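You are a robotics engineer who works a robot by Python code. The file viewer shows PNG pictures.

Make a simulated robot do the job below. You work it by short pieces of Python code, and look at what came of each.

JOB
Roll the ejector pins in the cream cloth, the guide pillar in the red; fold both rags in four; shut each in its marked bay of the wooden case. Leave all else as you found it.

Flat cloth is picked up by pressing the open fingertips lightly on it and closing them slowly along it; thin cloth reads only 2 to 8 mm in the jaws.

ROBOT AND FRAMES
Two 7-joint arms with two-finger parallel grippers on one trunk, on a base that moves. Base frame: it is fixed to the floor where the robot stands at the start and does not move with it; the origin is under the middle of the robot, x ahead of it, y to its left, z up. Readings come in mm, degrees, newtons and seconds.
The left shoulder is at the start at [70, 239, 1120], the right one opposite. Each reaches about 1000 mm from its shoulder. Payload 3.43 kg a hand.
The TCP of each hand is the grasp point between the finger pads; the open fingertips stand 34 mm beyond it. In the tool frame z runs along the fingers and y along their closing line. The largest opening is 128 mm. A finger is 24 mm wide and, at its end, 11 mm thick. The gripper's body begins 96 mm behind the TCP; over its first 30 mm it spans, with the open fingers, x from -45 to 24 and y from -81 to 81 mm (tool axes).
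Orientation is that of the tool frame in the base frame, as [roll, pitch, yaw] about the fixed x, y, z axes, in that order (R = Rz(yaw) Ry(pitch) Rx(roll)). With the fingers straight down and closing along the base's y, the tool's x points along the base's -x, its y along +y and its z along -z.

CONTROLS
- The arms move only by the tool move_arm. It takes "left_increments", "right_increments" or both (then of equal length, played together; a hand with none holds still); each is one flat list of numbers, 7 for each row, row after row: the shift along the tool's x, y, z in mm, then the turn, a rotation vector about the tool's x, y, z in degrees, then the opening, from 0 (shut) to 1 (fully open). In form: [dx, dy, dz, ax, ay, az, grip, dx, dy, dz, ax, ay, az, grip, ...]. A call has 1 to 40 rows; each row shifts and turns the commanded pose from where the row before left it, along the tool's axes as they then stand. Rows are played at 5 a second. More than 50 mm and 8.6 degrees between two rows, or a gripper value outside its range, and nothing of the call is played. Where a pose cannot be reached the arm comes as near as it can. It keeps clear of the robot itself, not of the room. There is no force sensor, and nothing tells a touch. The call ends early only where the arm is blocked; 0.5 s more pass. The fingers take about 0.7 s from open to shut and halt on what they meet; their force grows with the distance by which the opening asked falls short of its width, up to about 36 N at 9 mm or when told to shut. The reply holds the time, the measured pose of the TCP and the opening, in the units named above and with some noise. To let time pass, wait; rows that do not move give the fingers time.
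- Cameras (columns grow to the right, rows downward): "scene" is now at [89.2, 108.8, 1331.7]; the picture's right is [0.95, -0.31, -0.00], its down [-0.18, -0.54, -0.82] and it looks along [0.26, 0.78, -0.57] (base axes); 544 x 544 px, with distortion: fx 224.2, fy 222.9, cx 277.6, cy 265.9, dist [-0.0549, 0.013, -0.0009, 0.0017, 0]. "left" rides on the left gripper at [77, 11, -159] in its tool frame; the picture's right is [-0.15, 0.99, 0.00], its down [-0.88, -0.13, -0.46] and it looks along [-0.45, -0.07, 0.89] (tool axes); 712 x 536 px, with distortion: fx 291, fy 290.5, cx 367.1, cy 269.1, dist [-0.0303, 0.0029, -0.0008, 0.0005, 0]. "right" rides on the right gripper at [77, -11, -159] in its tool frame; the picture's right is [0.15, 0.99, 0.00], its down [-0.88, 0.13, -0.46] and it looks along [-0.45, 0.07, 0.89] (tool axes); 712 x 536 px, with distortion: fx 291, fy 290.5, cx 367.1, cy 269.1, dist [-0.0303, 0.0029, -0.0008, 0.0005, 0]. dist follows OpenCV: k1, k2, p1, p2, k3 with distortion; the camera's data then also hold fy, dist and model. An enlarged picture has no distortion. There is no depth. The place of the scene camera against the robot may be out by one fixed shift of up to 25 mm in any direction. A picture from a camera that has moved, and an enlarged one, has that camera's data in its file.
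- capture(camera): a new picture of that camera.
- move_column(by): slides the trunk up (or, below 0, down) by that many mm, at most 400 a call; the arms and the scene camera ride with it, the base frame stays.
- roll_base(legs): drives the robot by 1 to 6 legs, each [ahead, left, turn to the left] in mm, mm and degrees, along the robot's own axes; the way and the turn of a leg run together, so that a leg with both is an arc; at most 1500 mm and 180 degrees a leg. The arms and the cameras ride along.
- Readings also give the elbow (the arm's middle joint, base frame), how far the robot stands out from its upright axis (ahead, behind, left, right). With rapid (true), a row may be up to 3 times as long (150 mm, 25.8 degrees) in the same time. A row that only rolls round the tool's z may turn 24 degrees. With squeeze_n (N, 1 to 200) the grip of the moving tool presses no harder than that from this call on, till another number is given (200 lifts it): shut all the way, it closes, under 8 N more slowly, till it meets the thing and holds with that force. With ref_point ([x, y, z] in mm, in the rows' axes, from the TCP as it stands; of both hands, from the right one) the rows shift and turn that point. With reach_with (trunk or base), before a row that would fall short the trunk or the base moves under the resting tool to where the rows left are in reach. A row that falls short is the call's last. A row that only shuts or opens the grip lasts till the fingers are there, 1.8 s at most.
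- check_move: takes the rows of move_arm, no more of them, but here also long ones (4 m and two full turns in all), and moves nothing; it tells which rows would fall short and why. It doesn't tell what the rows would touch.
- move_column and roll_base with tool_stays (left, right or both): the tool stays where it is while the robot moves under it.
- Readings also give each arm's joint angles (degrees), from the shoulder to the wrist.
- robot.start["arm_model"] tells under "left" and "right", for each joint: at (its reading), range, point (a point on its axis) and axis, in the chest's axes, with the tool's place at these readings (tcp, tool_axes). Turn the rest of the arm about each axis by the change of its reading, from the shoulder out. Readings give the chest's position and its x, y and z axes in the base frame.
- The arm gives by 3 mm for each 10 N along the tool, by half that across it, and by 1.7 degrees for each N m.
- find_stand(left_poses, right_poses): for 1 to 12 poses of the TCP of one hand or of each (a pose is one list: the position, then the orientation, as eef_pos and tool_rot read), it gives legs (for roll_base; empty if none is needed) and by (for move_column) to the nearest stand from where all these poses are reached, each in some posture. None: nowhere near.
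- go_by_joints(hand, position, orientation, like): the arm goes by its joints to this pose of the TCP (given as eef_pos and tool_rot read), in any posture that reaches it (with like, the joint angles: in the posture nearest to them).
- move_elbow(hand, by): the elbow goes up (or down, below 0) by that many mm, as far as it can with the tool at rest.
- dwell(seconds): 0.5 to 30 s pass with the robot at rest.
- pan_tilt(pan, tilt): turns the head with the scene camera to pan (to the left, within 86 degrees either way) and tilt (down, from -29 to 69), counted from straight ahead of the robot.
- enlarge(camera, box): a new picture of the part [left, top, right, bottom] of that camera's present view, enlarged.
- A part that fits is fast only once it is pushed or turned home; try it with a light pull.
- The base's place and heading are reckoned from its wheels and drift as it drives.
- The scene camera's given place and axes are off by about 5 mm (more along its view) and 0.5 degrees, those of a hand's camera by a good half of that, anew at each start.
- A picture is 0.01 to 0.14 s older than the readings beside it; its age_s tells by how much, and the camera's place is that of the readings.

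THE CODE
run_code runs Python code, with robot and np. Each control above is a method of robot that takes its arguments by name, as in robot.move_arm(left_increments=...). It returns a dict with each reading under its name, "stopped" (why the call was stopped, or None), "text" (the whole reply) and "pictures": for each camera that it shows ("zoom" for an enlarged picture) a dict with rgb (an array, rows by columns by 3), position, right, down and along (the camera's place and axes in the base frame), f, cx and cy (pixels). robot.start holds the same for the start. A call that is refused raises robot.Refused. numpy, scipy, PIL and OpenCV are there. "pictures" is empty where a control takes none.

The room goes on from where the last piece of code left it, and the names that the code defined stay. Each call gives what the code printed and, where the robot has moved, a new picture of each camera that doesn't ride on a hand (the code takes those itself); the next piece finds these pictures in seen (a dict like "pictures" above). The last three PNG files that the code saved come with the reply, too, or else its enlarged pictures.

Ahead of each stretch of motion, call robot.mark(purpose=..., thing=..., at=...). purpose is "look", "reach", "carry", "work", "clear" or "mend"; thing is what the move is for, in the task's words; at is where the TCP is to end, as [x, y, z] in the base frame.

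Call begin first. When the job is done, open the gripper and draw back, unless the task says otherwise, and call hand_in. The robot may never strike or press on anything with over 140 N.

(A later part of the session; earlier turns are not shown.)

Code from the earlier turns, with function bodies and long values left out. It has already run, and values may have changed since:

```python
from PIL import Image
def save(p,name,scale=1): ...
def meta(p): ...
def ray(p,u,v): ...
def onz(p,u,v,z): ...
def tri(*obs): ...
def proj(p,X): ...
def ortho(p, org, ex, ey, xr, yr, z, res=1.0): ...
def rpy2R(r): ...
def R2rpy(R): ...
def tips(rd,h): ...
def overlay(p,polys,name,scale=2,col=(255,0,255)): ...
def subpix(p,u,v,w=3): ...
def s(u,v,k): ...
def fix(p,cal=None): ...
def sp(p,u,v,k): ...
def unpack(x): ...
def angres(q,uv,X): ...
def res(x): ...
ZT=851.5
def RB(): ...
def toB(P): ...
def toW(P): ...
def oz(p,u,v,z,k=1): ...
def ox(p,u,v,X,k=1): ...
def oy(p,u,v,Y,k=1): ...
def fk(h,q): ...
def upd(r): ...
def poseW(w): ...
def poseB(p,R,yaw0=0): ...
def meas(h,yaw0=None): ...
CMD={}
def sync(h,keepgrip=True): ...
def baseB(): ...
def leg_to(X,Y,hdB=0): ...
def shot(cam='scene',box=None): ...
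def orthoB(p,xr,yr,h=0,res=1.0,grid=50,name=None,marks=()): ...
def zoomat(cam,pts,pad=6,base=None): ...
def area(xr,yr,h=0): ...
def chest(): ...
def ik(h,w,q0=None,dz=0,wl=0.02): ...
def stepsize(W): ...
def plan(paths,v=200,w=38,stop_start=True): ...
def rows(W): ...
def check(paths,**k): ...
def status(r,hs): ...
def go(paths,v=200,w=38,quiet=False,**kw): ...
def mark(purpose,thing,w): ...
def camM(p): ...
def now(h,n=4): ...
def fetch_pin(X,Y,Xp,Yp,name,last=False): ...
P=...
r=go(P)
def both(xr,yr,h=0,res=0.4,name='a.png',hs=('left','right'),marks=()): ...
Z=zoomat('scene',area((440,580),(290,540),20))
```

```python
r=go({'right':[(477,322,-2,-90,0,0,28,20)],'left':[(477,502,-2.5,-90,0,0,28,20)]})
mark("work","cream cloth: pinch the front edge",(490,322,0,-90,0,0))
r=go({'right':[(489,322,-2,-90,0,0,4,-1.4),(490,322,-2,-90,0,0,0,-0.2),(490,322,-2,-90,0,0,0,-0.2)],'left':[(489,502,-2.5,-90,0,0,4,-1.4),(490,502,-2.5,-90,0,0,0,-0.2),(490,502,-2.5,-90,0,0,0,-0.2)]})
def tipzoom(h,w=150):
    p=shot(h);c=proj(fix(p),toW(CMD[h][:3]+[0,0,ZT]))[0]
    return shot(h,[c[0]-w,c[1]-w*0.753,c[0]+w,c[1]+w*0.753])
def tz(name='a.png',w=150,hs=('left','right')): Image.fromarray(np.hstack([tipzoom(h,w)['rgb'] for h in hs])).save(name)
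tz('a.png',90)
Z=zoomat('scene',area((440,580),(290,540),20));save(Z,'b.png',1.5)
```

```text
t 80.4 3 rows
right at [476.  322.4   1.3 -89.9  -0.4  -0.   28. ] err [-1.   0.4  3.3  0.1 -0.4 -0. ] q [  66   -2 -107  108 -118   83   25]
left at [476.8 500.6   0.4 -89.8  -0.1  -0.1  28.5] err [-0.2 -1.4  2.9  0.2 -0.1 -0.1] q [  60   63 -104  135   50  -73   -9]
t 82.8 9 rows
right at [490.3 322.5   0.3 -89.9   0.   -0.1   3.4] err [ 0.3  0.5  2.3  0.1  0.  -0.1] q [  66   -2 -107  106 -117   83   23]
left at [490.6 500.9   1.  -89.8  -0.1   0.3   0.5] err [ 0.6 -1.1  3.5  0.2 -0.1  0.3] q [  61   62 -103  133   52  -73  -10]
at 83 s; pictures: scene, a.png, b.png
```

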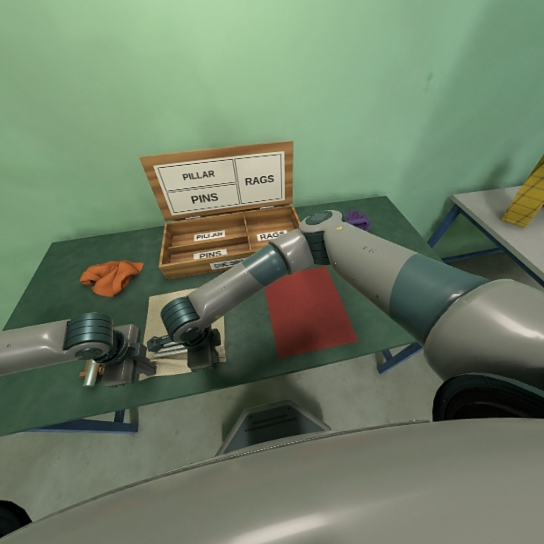

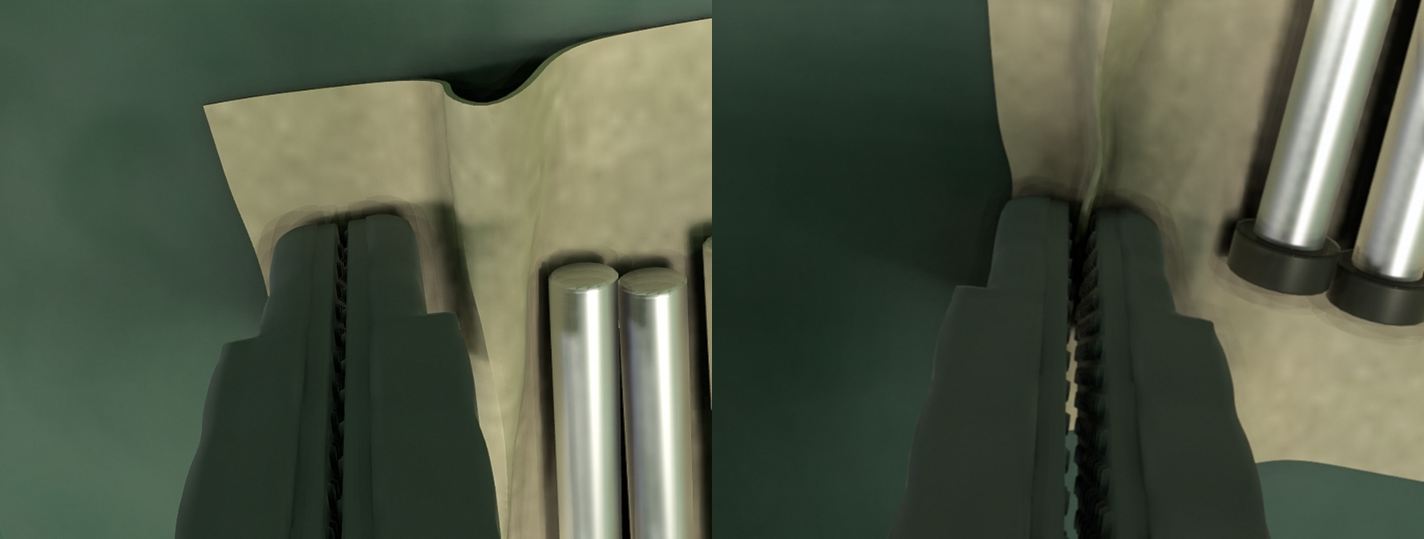

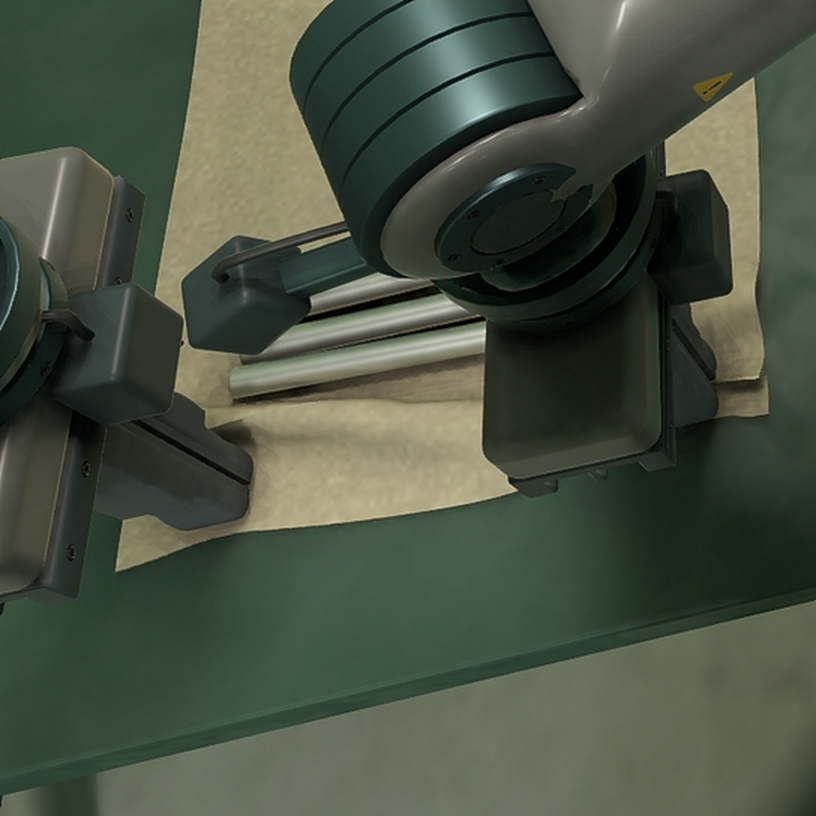

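```python
mark("mend","cream cloth: pinch the front edge again",(490,504,0,-90,0,0))
r=go({'left':[(481,503,-2,-90,0,0,32,-1.0),(481,503,-4.5,-90,-0.25,0,32,-0.4)]})
z1=tipzoom('left',90)
r=go({'left':[(490,503,-4.5,-90,-0.25,0,4,-1.6),(491,503,-4,-90,-0.25,0,0,-0.2),(491,503,-3,-90,0,0,0,-0.2)]})
Image.fromarray(np.hstack([z1['rgb'],tipzoom('left',90)['rgb']])).save('a.png')
```

```text
t 84.4 7 rows
left at [481.2 502.7  -0.1 -89.8  -0.2   0.2  31.7] err [ 0.2 -0.3  4.4  0.2  0.   0.2] q [  60   62 -103  134   51  -73  -10]
t 86.8 10 rows
left at [491.6 502.   -0.6 -89.9  -0.4  -0.1   3.1] err [ 0.6 -1.   2.4  0.1 -0.4 -0.1] q [  61   62 -103  133   52  -73  -12]
at 87 s; pictures: scene, a.png
```

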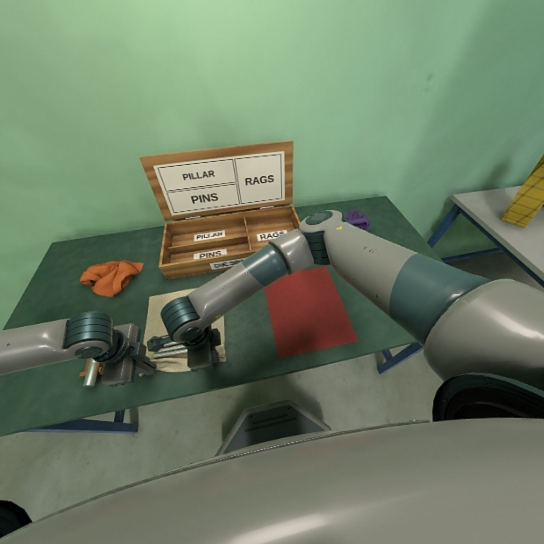

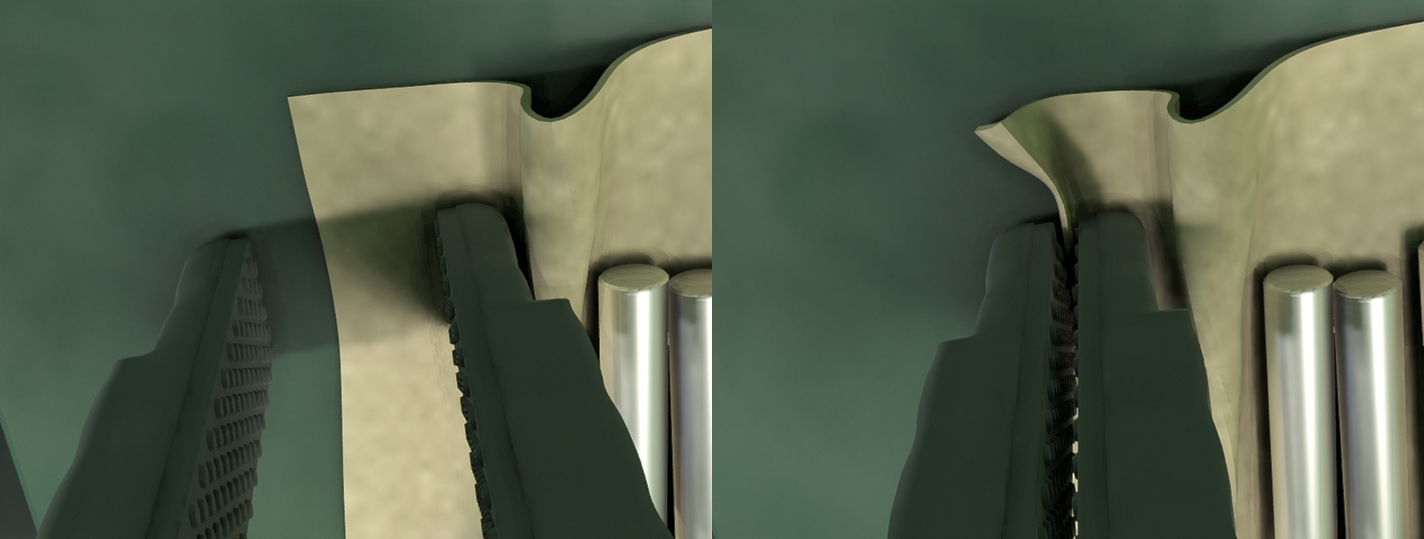

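```python
mark("work","cream cloth: fold the edge over the pins",(570,322,24,-90,-20,0))
r=go({'right':[(494,322,16,-90,0,0,0,60),(515,322,38,-90,-6,0,0,70),(545,322,37,-90,-15,0,0,70),(568,322,26,-90,-22,0,0,60)],
      'left':[(494,503,20,-90,0,0,0,60),(515,503,50,-90,-6,0,0,70),(555,503,46,-90,-15,0,0,70),(584,503,21,-90,-22,0,0,60)]})
tz('a.png',160)
Z=zoomat('scene',area((440,620),(290,540),20));save(Z,'b.png',1.5)
```

```text
t 89.6 12 rows
right at [568.5 321.7  26.7 -89.9 -21.8  -0.4   2. ] err [ 0.5 -0.3  0.7  0.1  0.2 -0.4] q [ 68   0 -96  81 -90  84  -9]
left at [583.  502.6  23.3 -89.7 -21.6  -0.1   3.1] err [-1.  -0.4  2.3  0.3  0.4 -0.1] q [ 70  50 -98 103  89 -83 -37]
at 90 s; pictures: scene, a.png, b.png
```

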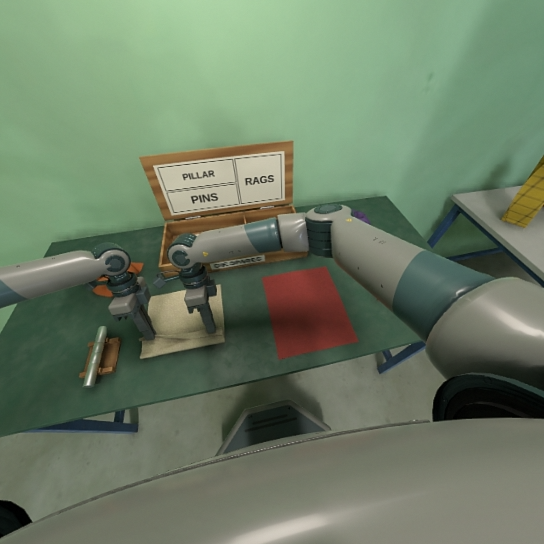

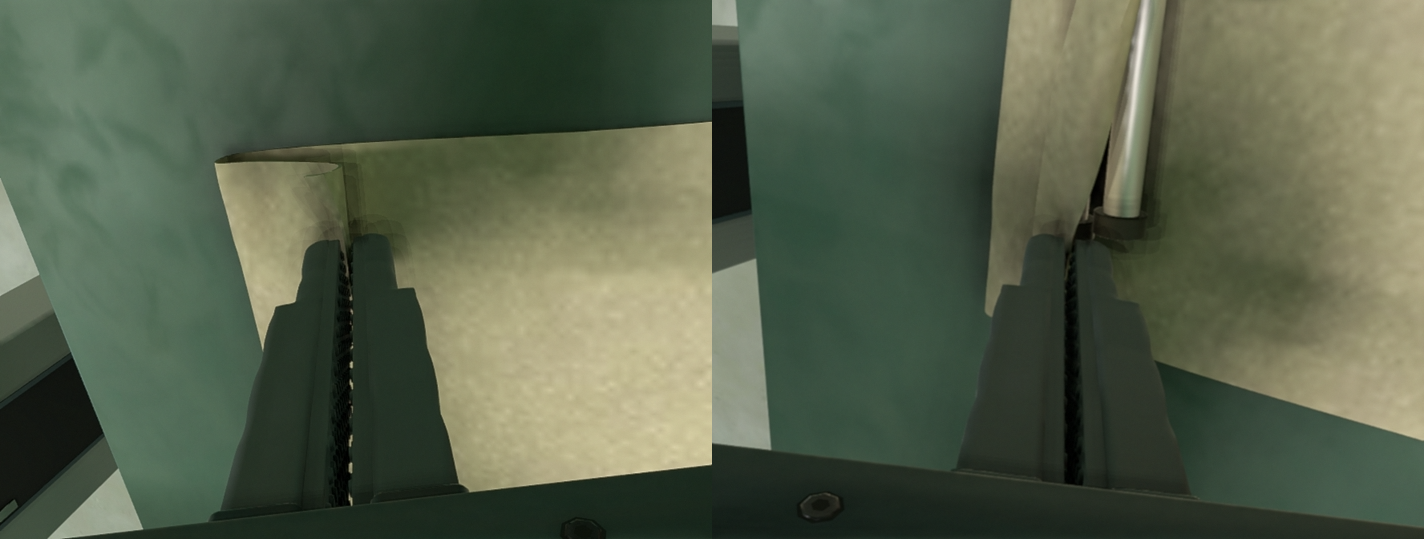

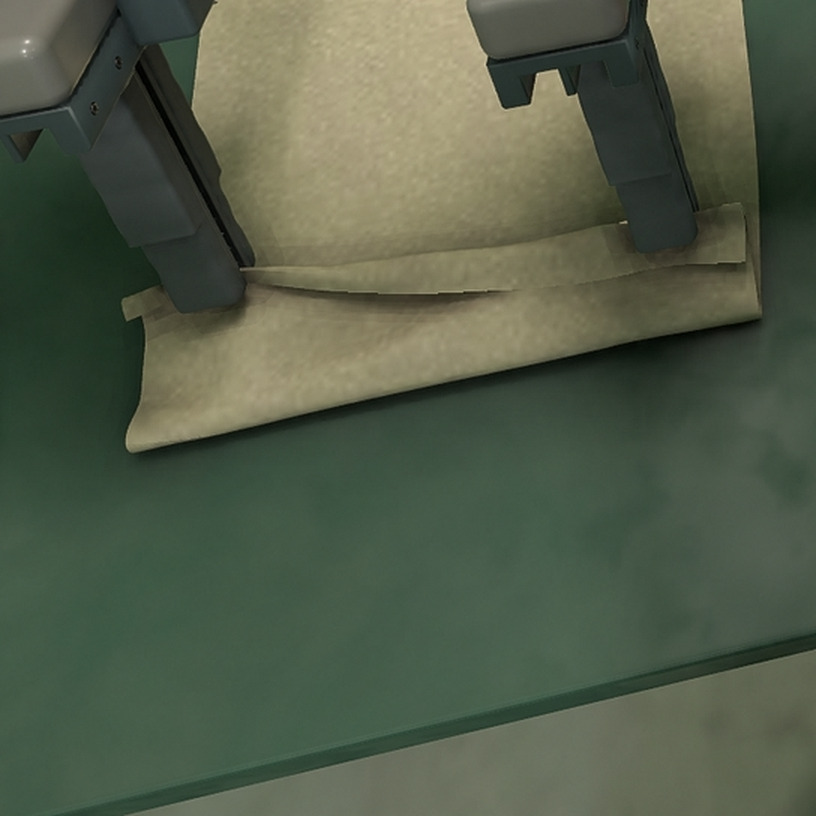

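```python
mark("clear","cream cloth flap",(640,322,60,-90,0,0))
r=go({'right':[(582,322,25,-90,-24,0,18,-0.6),(605,322,22,-90,-22,0,22,60),(660,322,55,-90,-8,0,34,120),(735,322,40,-90,0,0,40,120)],
      'left':[(596,503,19,-90,-24,0,18,-0.6),(618,503,19,-90,-22,0,22,60),(665,503,55,-90,-8,0,34,120),(735,503,40,-90,0,0,40,120)]})
Z=zoomat('scene',area((490,770),(280,550),20));save(Z,'b.png',1.5)
both((480,800),(270,570),0,0.5)
```

```text
t 92.3 10 rows
right at [736.3 319.9  41.5 -89.8  -0.2  -0.2  39.1] err [ 1.3 -2.1  1.5  0.2 -0.2 -0.2] q [  74   -2  -98   70 -102   78  -16]
left at [734.  504.1  43.  -89.8  -0.3  -0.   40. ] err [-1.   1.1  3.   0.2 -0.3 -0. ] q [ 74  47 -97  96  77 -74 -38]
at 92 s; pictures: scene, b.png, a.png
```

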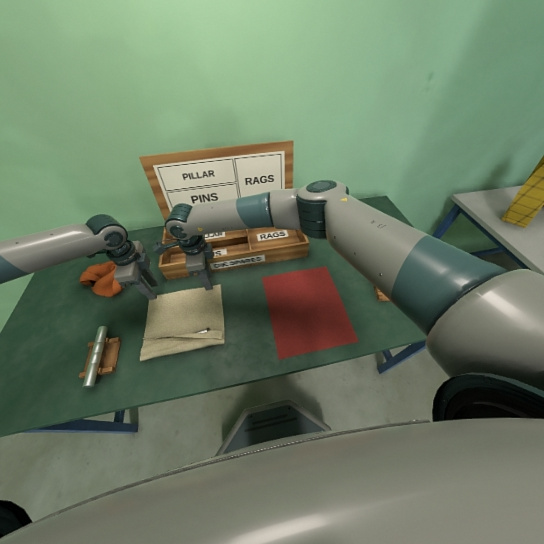

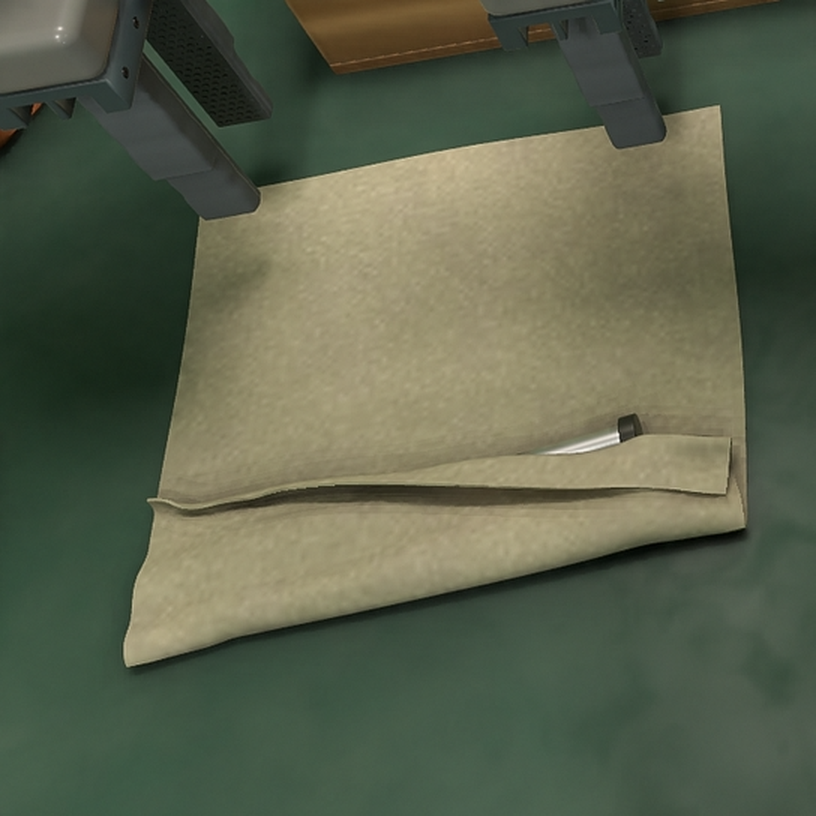

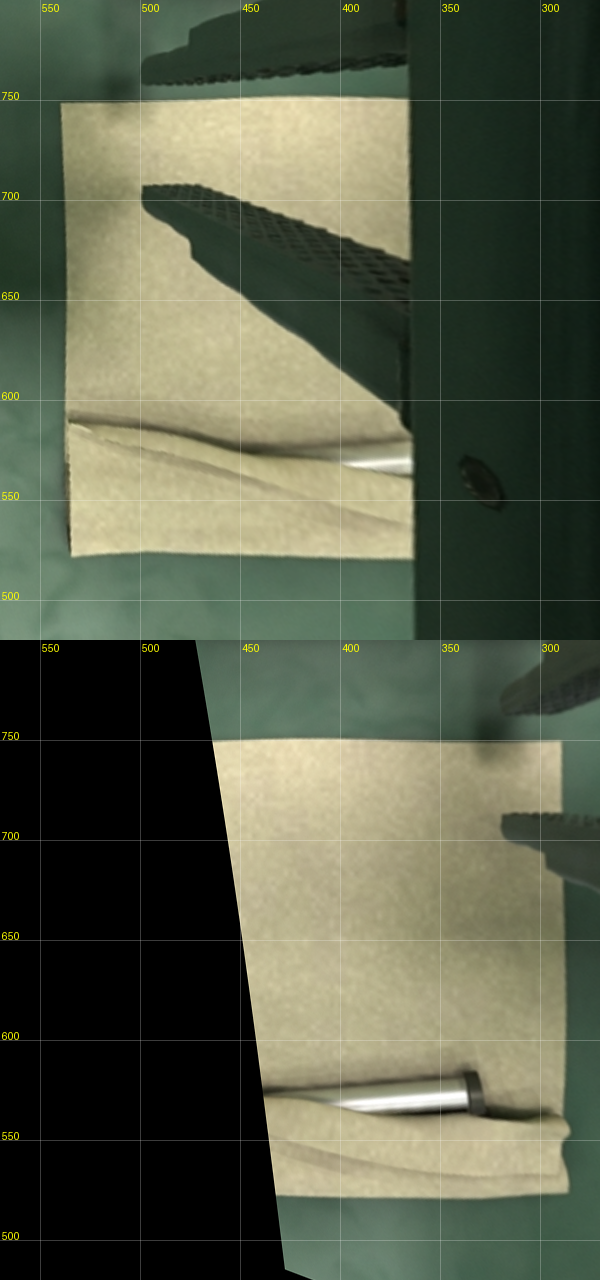

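```python
mark("reach","far edge of the cream cloth",(734,322,0,-90,0,0))
r=upd(robot.move_column(by=90,tool_stays='both'));print(r['stopped']);status(r,['left','right'])
CMD['left'][2]+=1.5;CMD['right'][2]+=0.5
P={'right':[(748,322,10,-90,0,0,28,70),(748,322,-3.5,-90,0,0,28,25)],'left':[(748,503,10,-90,0,0,28,70),(748,503,-3.5,-90,0,0,28,25)]}
F={'right':[(725,322,35,-90,2,0,0),(660,322,100,-90,10,0,0),(560,322,115,-90,22,0,0),(470,322,72,-90,32,0,0),(428,322,16,-90,35,0,0)]}
F['left']=[(w[0],503)+w[2:] for w in F['right']]
check({h:P[h]+F[h] for h in P});
```

```text
None
left at [736.9 502.6  42.6 -89.8  -0.3  -0.1  40. ] err [ 1.9 -0.4  2.6  0.2 -0.3 -0.1] q [ 67  43 -99  88  73 -66 -40]
right at [737.1 319.8  39.4 -89.8  -0.2  -0.1  39.1] err [ 2.1 -2.2 -0.6  0.2 -0.2 -0.1] q [  67   -5 -101   60 -106   71  -21]
17 rows: every row is in reach
at 94 s; pictures: scene
```

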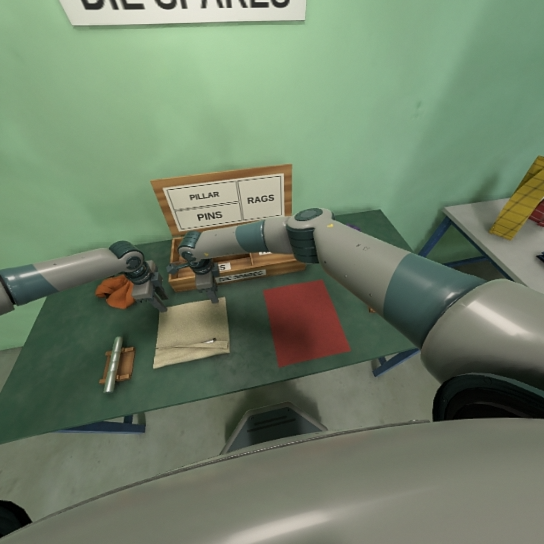

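```python
CMD['left'][0]+=1;CMD['right'][0]+=1.5
r=go(P)
mark("work","cream cloth: pinch the far edge",(734,322,0,-90,0,0))
r=go({h:[(736,Y,-3.5,-90,0,0,4,-1.4),(735,Y,-3.5,-90,0,0,0,-0.2),(735,Y,-3,-90,0,0,0,-0.2)] for h,Y in (('right',322),('left',503))})
tz('a.png',90)
```

```text
t 95.6 5 rows
right at [746.5 320.6  -1.6 -89.9  -0.5  -0.1  28.7] err [-1.5 -1.4  1.9  0.1 -0.5 -0.1] q [  64   -9 -102   48 -105   68  -28]
left at [747.7 503.7   0.3 -89.7   0.1   0.3  27.6] err [-0.3  0.7  3.8  0.3  0.1  0.3] q [ 64  40 -98  80  72 -62 -44]
t 97.7 9 rows
right at [736.  320.8   0.2 -89.9   0.3  -0.2   2.3] err [ 1.  -1.2  3.2  0.1  0.3 -0.2] q [  64   -8 -103   53 -107   68  -24]
left at [734.5 503.2  -0.7 -89.8   0.2  -0.3   0.7] err [-0.5  0.2  2.3  0.2  0.2 -0.3] q [ 63  41 -98  83  71 -62 -42]
at 98 s; pictures: scene, a.png
```

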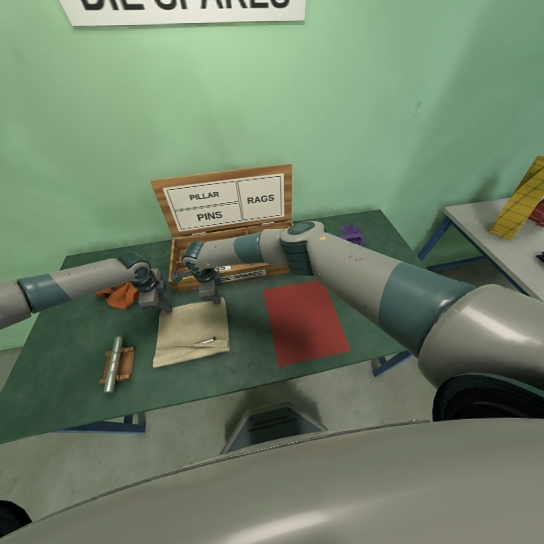

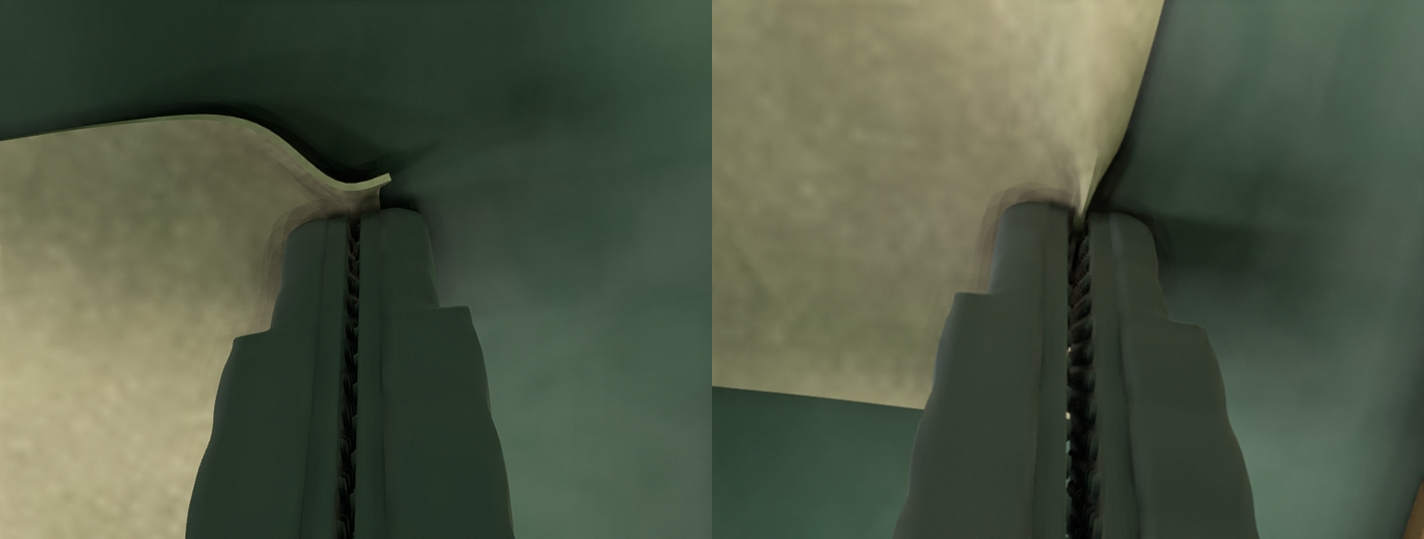

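```python
mark("mend","cream cloth: pinch the far edge again",(724,503,0,-90,0,0))
r=go({'left':[(735,503,7,-90,-0.5,0,6,-0.4),(736,503,7,-90,-1.2,0,34,-0.4)]})
z1=tipzoom('left',90)
orthoB(z1,(680,790),(450,570),0,0.2,grid=10,name='b.png')
```

```text
t 99.1 4 rows
left at [735.4 501.9   8.2 -89.6  -1.2   0.1  34.3] err [-0.6 -1.1  1.2  0.4 -0.   0.1] q [ 64  41 -98  82  73 -64 -43]
at 99 s; pictures: scene, b.png
```

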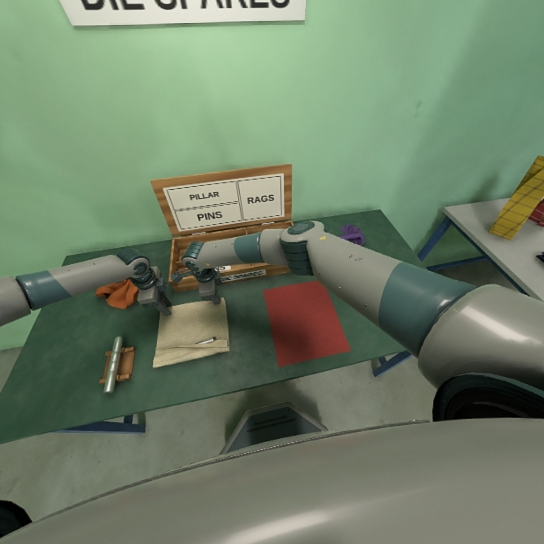

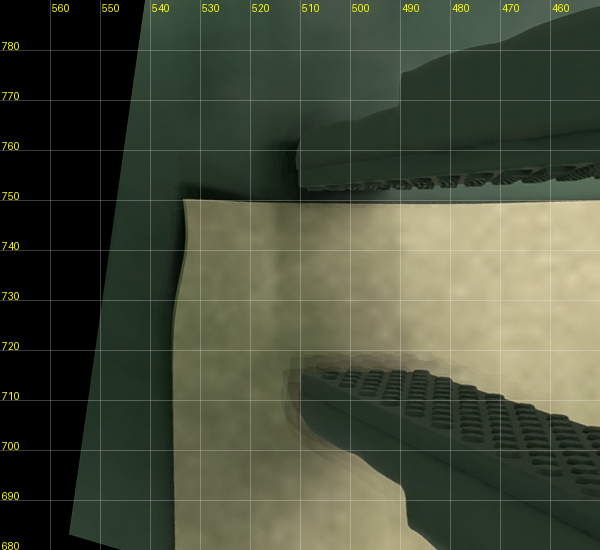

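```python
r=go({'left':[(745,503,3,-90,-1.2,0,30,-0.4),(745,503,-5,-90,-1.2,0,30,-0.4)]})
r=go({'left':[(738,503,-5,-90,-1.2,0,14,-1.0),(734,503,-5,-90,-0.8,0,3,-0.8),(734,503,-4,-90,-0.5,0,0,-0.2),(734,503,-3,-90,0,0,0,-0.2)]})
tz('a.png',90)
```

```text
t 100.4 4 rows
left at [745.  503.5  -0.5 -89.8  -1.2   0.1  30.5] err [-0.   0.5  4.5  0.2 -0.   0.1] q [ 63  39 -98  78  74 -63 -45]
t 103.1 11 rows
left at [733.5 502.3  -0.4 -90.   -0.    0.    2.3] err [-0.5 -0.7  2.6  0.  -0.   0. ] q [ 64  41 -99  83  72 -62 -42]
at 103 s; pictures: scene, a.png
```

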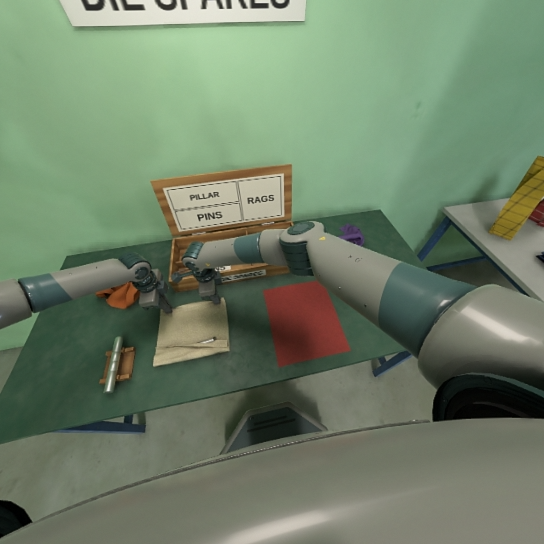

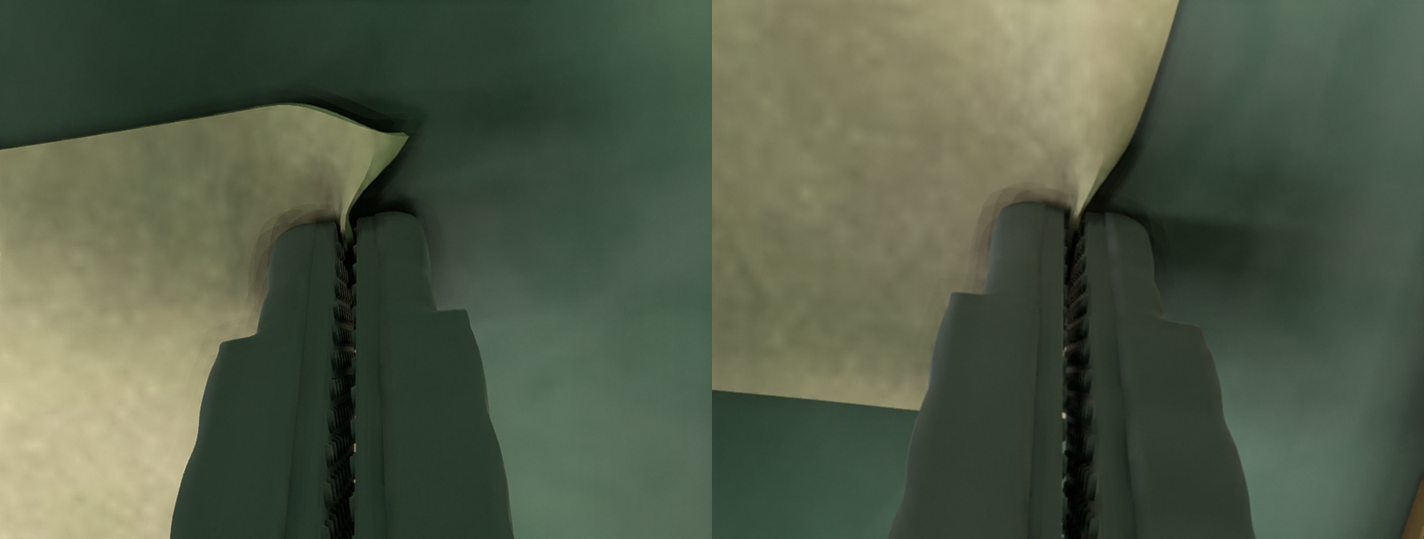

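```python
mark("work","cream cloth: wrap over the pins",(440,322,22,-90,35,0))
F={'right':[(725,322,35,-90,2,0,0,100),(660,322,100,-90,10,0,0,140),(560,322,115,-90,22,0,0,140),(480,322,72,-90,32,0,0,120),(445,322,25,-90,35,0,0,80)]}
F['left']=[(w[0],503)+w[2:] for w in F['right']]
r=go(F)
Z=zoomat('scene',area((400,640),(280,550),20));save(Z,'b.png',1.5)
tz('a.png',220)
```

```text
t 107.2 17 rows
right at [443.  318.3  26.3 -90.   35.    0.1   2.3] err [-2.  -3.7  1.3 -0.   0.   0.1] q [  55  -15 -131  109 -155  105   51]
left at [443.5 501.   26.6 -89.9  34.8   0.3   2.2] err [-1.5 -2.   1.6  0.1 -0.2  0.3] q [  31   61 -112  135  -23  -78   17]
at 107 s; pictures: scene, b.png, a.png
```

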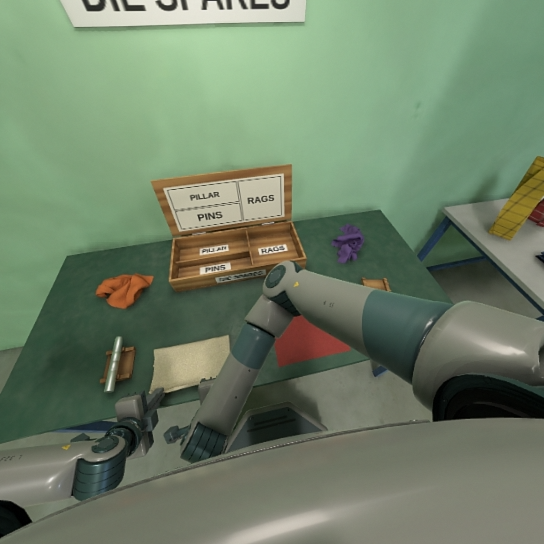

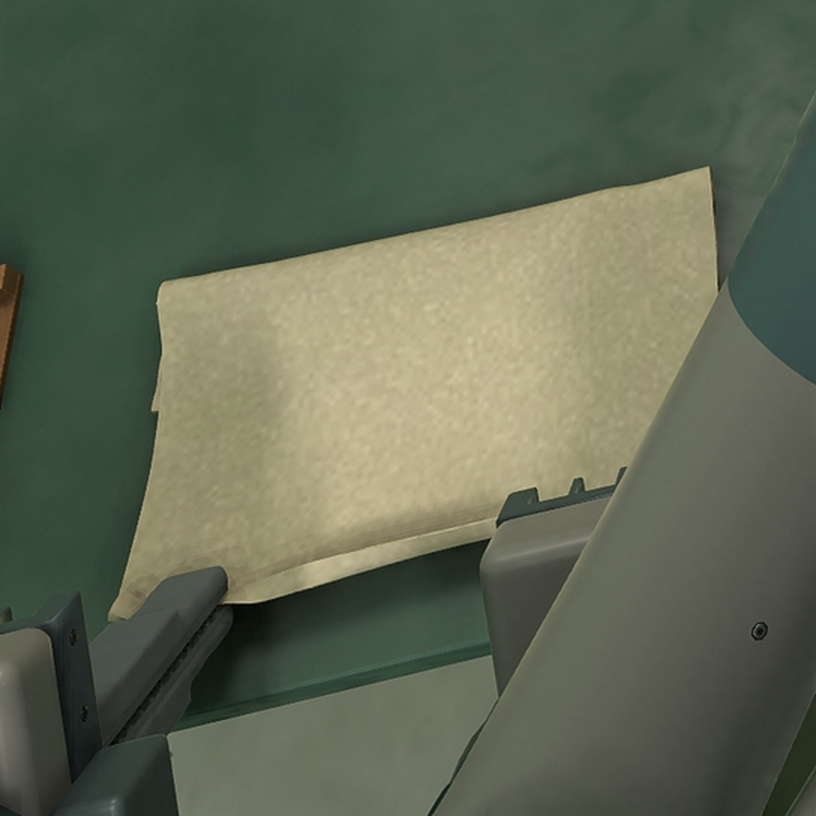

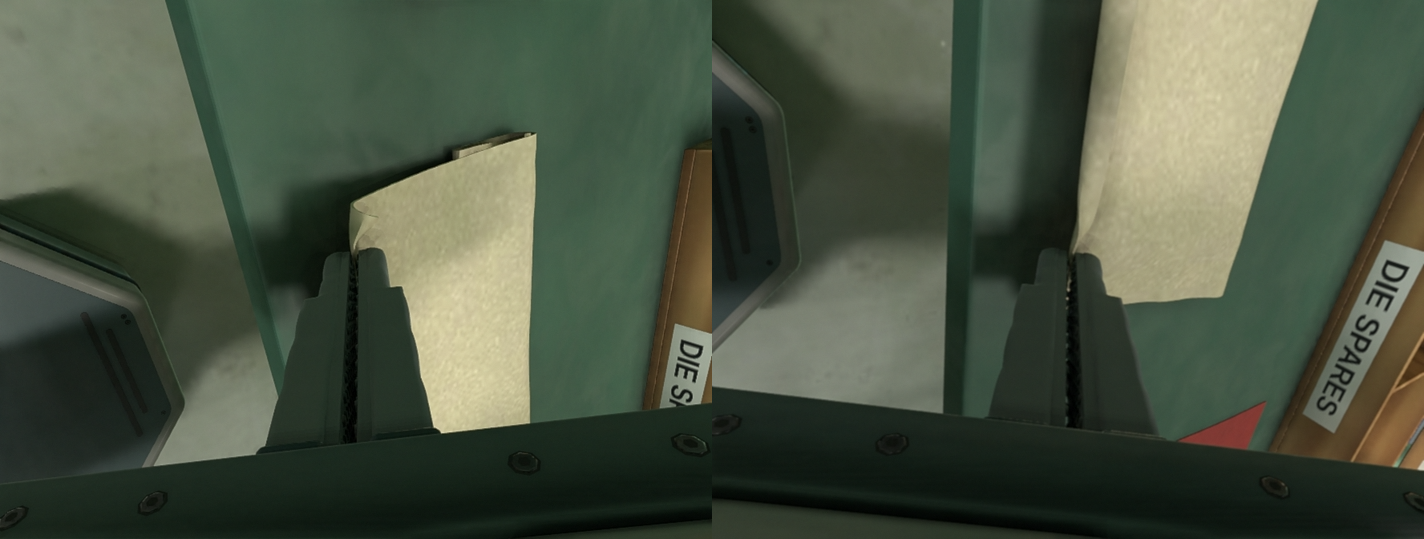

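```python
print(CMD)
Z=zoomat('scene',area((400,640),(280,550),20));orthoB(Z,(400,640),(270,570),12,0.4,grid=20,name='b.png')
both((400,640),(270,570),10,0.5)
```

```text
{'left': array([445., 503.,  25., -90.,  35.,   0.,   0.]), 'right': array([445., 322.,  25., -90.,  35.,   0.,   0.])}
at 107 s; pictures: b.png, a.png
```

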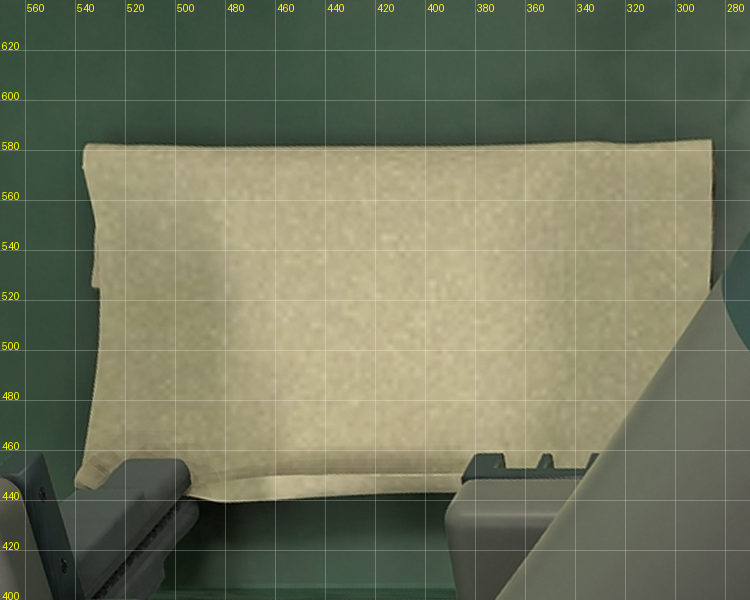

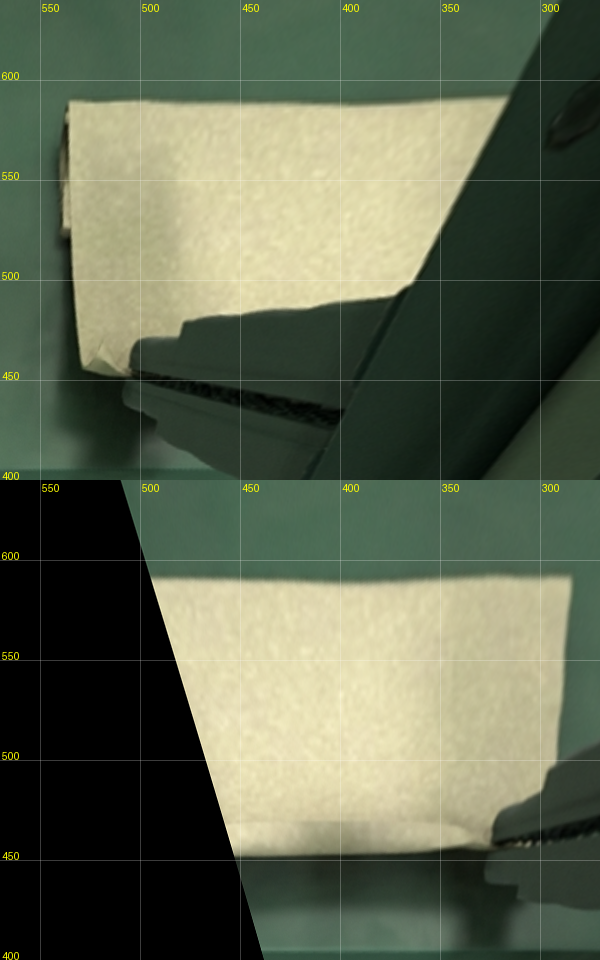

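```python
P={h:[(430,Y,13,-90,35,0,0,40),(421,Y,11,-90,35,0,18,-0.6),(398,Y,12,-90,30,0,24,60),(405,Y,55,-90,18,0,40,120)] for h,Y in (('right',322),('left',503))}
P['right']+=[(470,170,130,-90,5,0,60),(520,60,150,-90,0,0,60)]
P['left']+=[(490,470,90,-90,5,0,70),(548,412,60,-90,0,0,84,140)]
rr=check(P)
```

```text
18 rows: left hand would fall short: row 10 (row 10: joint 4 at its end (1 is at the shoulder); short by 15.0 mm and 3.0 degrees; another posture of the arm reaches the last pose; with reach_with the robot looks for a place from which the rows are in reach)
at 107 s; pictures: scene
```

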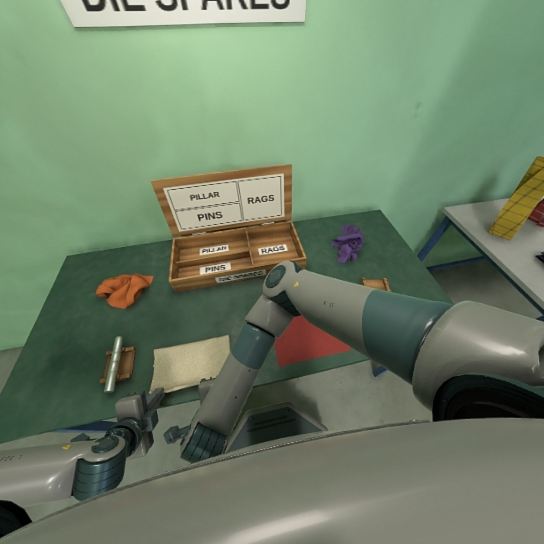

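```python
P={h:[(430,Y,13,-90,35,0,0,40),(421,Y,11,-90,35,0,18,-0.6),(400,Y,12,-90,28,0,24,60),(412,Y,40,-90,10,0,30,120)] for h,Y in (('right',322),('left',503))}
P['right']+=[(470,170,110,-90,3,0,60),(520,40,150,-90,0,0,60)]
P['left']+=[(495,480,62,-90,0,0,70),(548,412,55,-90,0,0,84,140)]
rr=check(P)
if 'every row' in rr['text']:
    mark("work","cream cloth: draw snug and lay down",(430,503,13,-90,35,0))
    r=go({h:P[h][:1] for h in P})
    mark("reach","bundle of pins",(548,412,55,-90,0,0))
    r=go({h:P[h][1:] for h in P})
    Z=zoomat('scene',area((400,640),(280,550),20));save(Z,'b.png',1.5)
    both((390,640),(270,570),10,0.4,hs=('left',))
```

```text
18 rows: every row is in reach
t 108.1 2 rows
right at [428.5 319.9  12.4 -90.   35.    0.1   2.3] err [-1.5 -2.1 -0.6 -0.   0.   0.1] q [  52  -16 -133  107 -156  105   52]
left at [428.3 501.9  15.8 -89.9  34.8   0.3   2.2] err [-1.7 -1.1  2.8  0.1 -0.2  0.3] q [  29   61 -112  134  -26  -78   18]
t 112.3 16 rows
right at [518.4  37.7 151.  -89.6  -0.    0.   60.5] err [-1.6 -2.3  1.   0.4 -0.   0. ] q [  80   39 -114  134 -118   75   11]
left at [547.5 411.6  55.3 -89.9  -0.1  -0.   83.6] err [-0.5 -0.4  0.3  0.1 -0.1 -0. ] q [  61   46 -102  122   54  -74   -6]
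at 112 s; pictures: scene, b.png, a.png
```

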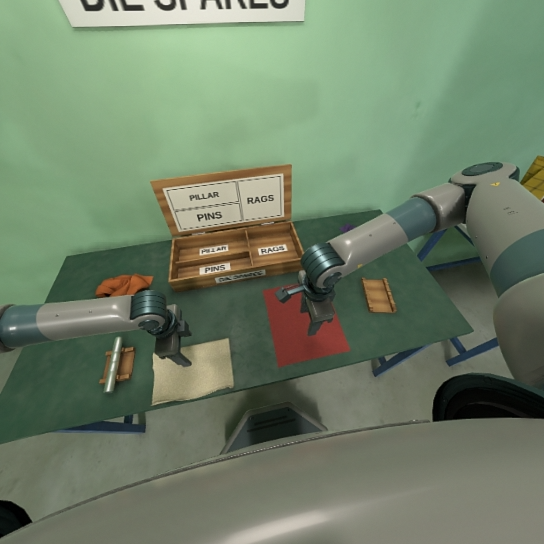

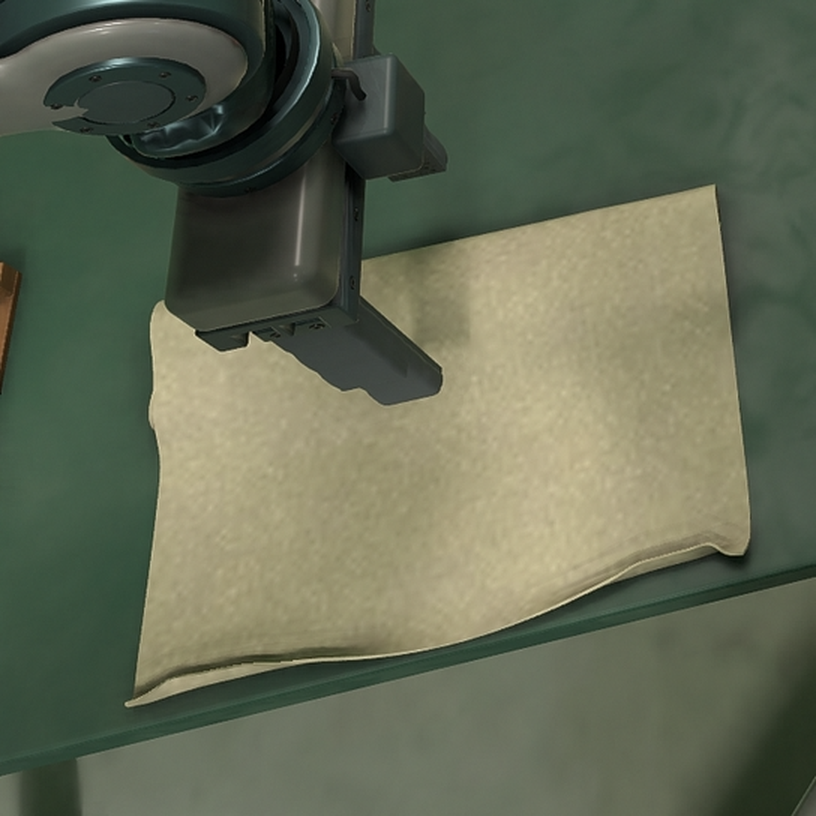

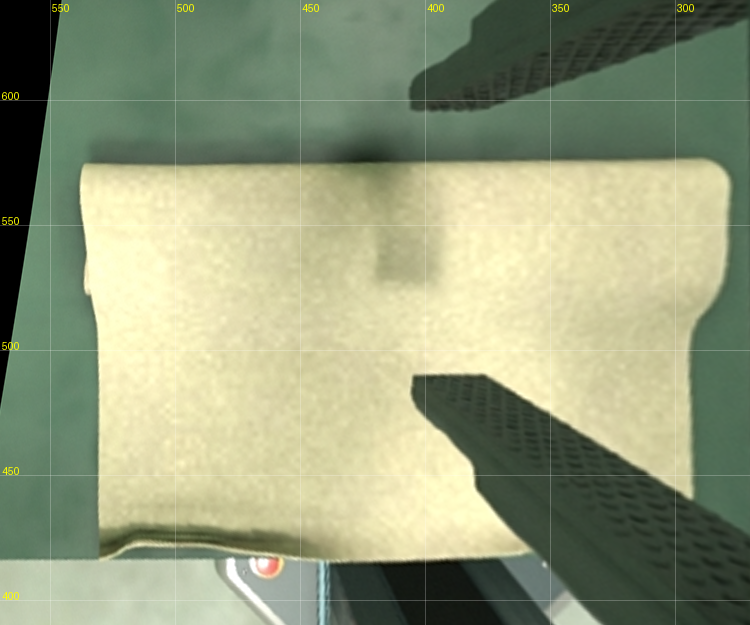

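```python
r=go({'left':[(548,410,25,-90,0,0,76,100),(548,410,2.5,-90,0,0,74,50),(548,410,2.5,-90,0,0,40,-1.0),(548,410,2.5,-90,0,0,0,-0.2),(548,410,2.5,-90,0,0,0,-0.4)]})
mark("work","bundle of pins: roll it over its tail",(560,410,40,-90,0,0))
r=go({'left':[(550,410,35,-90,0,0,0,60)]})
Z=zoomat('scene',area((400,640),(280,550),40));save(Z,'b.png',1.5)
tz('a.png',200,hs=('left',))
save(zoomat('right',area((420,620),(280,550),50)),'c.png')
```

```text
t 115.5 12 rows
left at [548.1 408.1   5.7 -89.9   0.1   0.   44.1] err [ 0.1 -1.9  3.2  0.1  0.1  0. ] q [  57   43 -104  116   50  -71   -7]
t 117.5 3 rows
left at [548.1 408.6  37.7 -89.9   0.2   0.2   0. ] err [-1.9 -1.4  2.7  0.1  0.2  0.2] q [  59   45 -102  120   52  -74   -6]
at 118 s; pictures: scene, b.png, a.png, c.png
```

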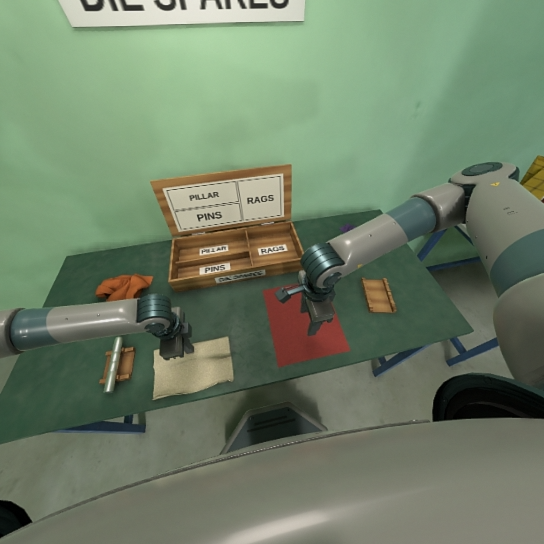

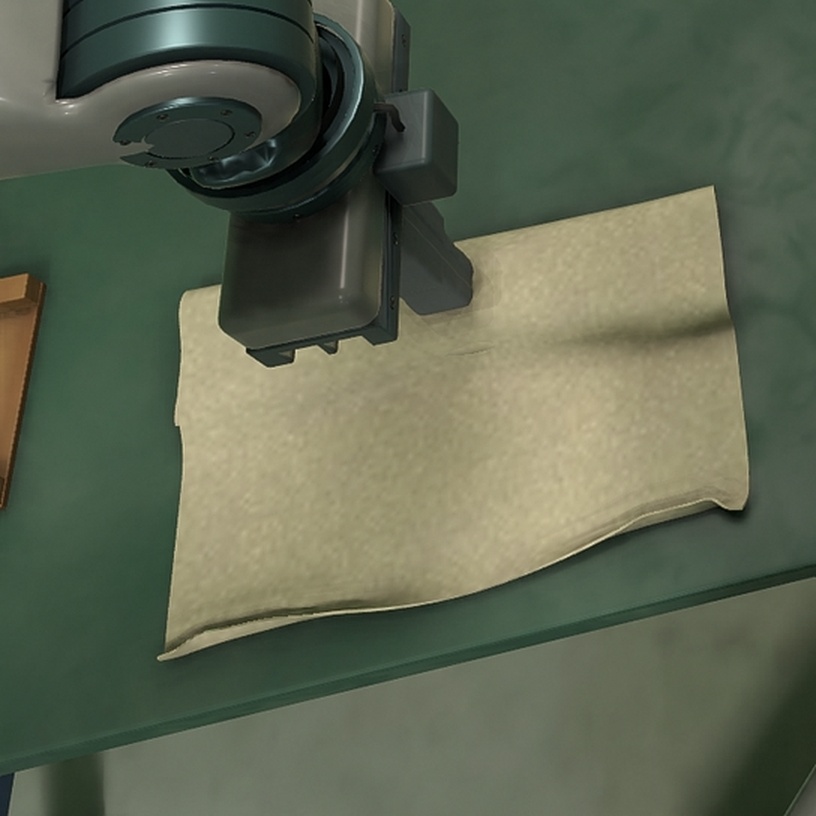

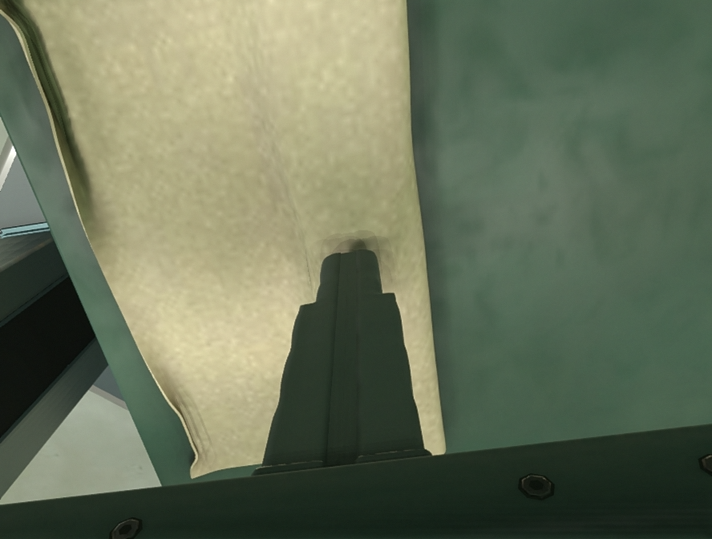

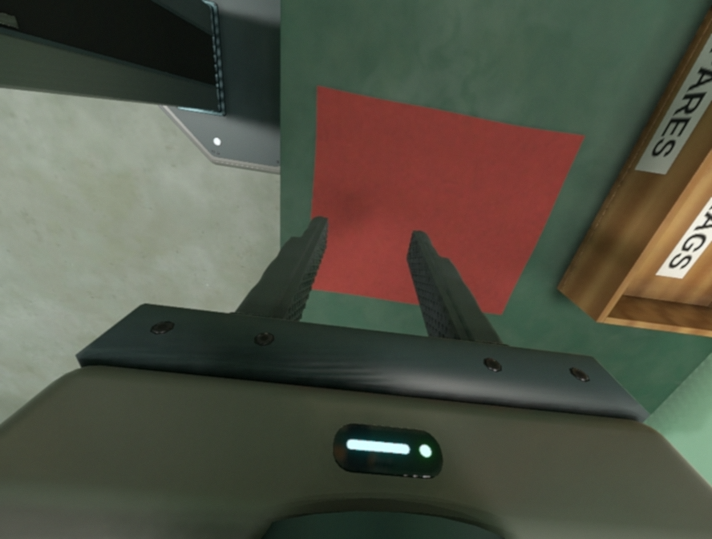

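```python
def trim(h,k=0.7): CMD[h][:3]+=k*(meas(h)-CMD[h])[:3]
trim('left',1.0)
mark("mend","bundle of pins: grip deeper",(548,410,0,-90,0,0))
r=go({'left':[(548,410,32,-90,0,0,60,-0.6)]})
both((450,640),(270,570),10,0.4,hs=('left',))
```

```text
t 118.5 3 rows
left at [548.  409.1  31.8 -89.8  -0.    0.1  60.3] err [-0.  -0.9 -0.2  0.2 -0.   0.1] q [  58   45 -102  119   52  -73   -7]
at 118 s; pictures: scene, a.png
```

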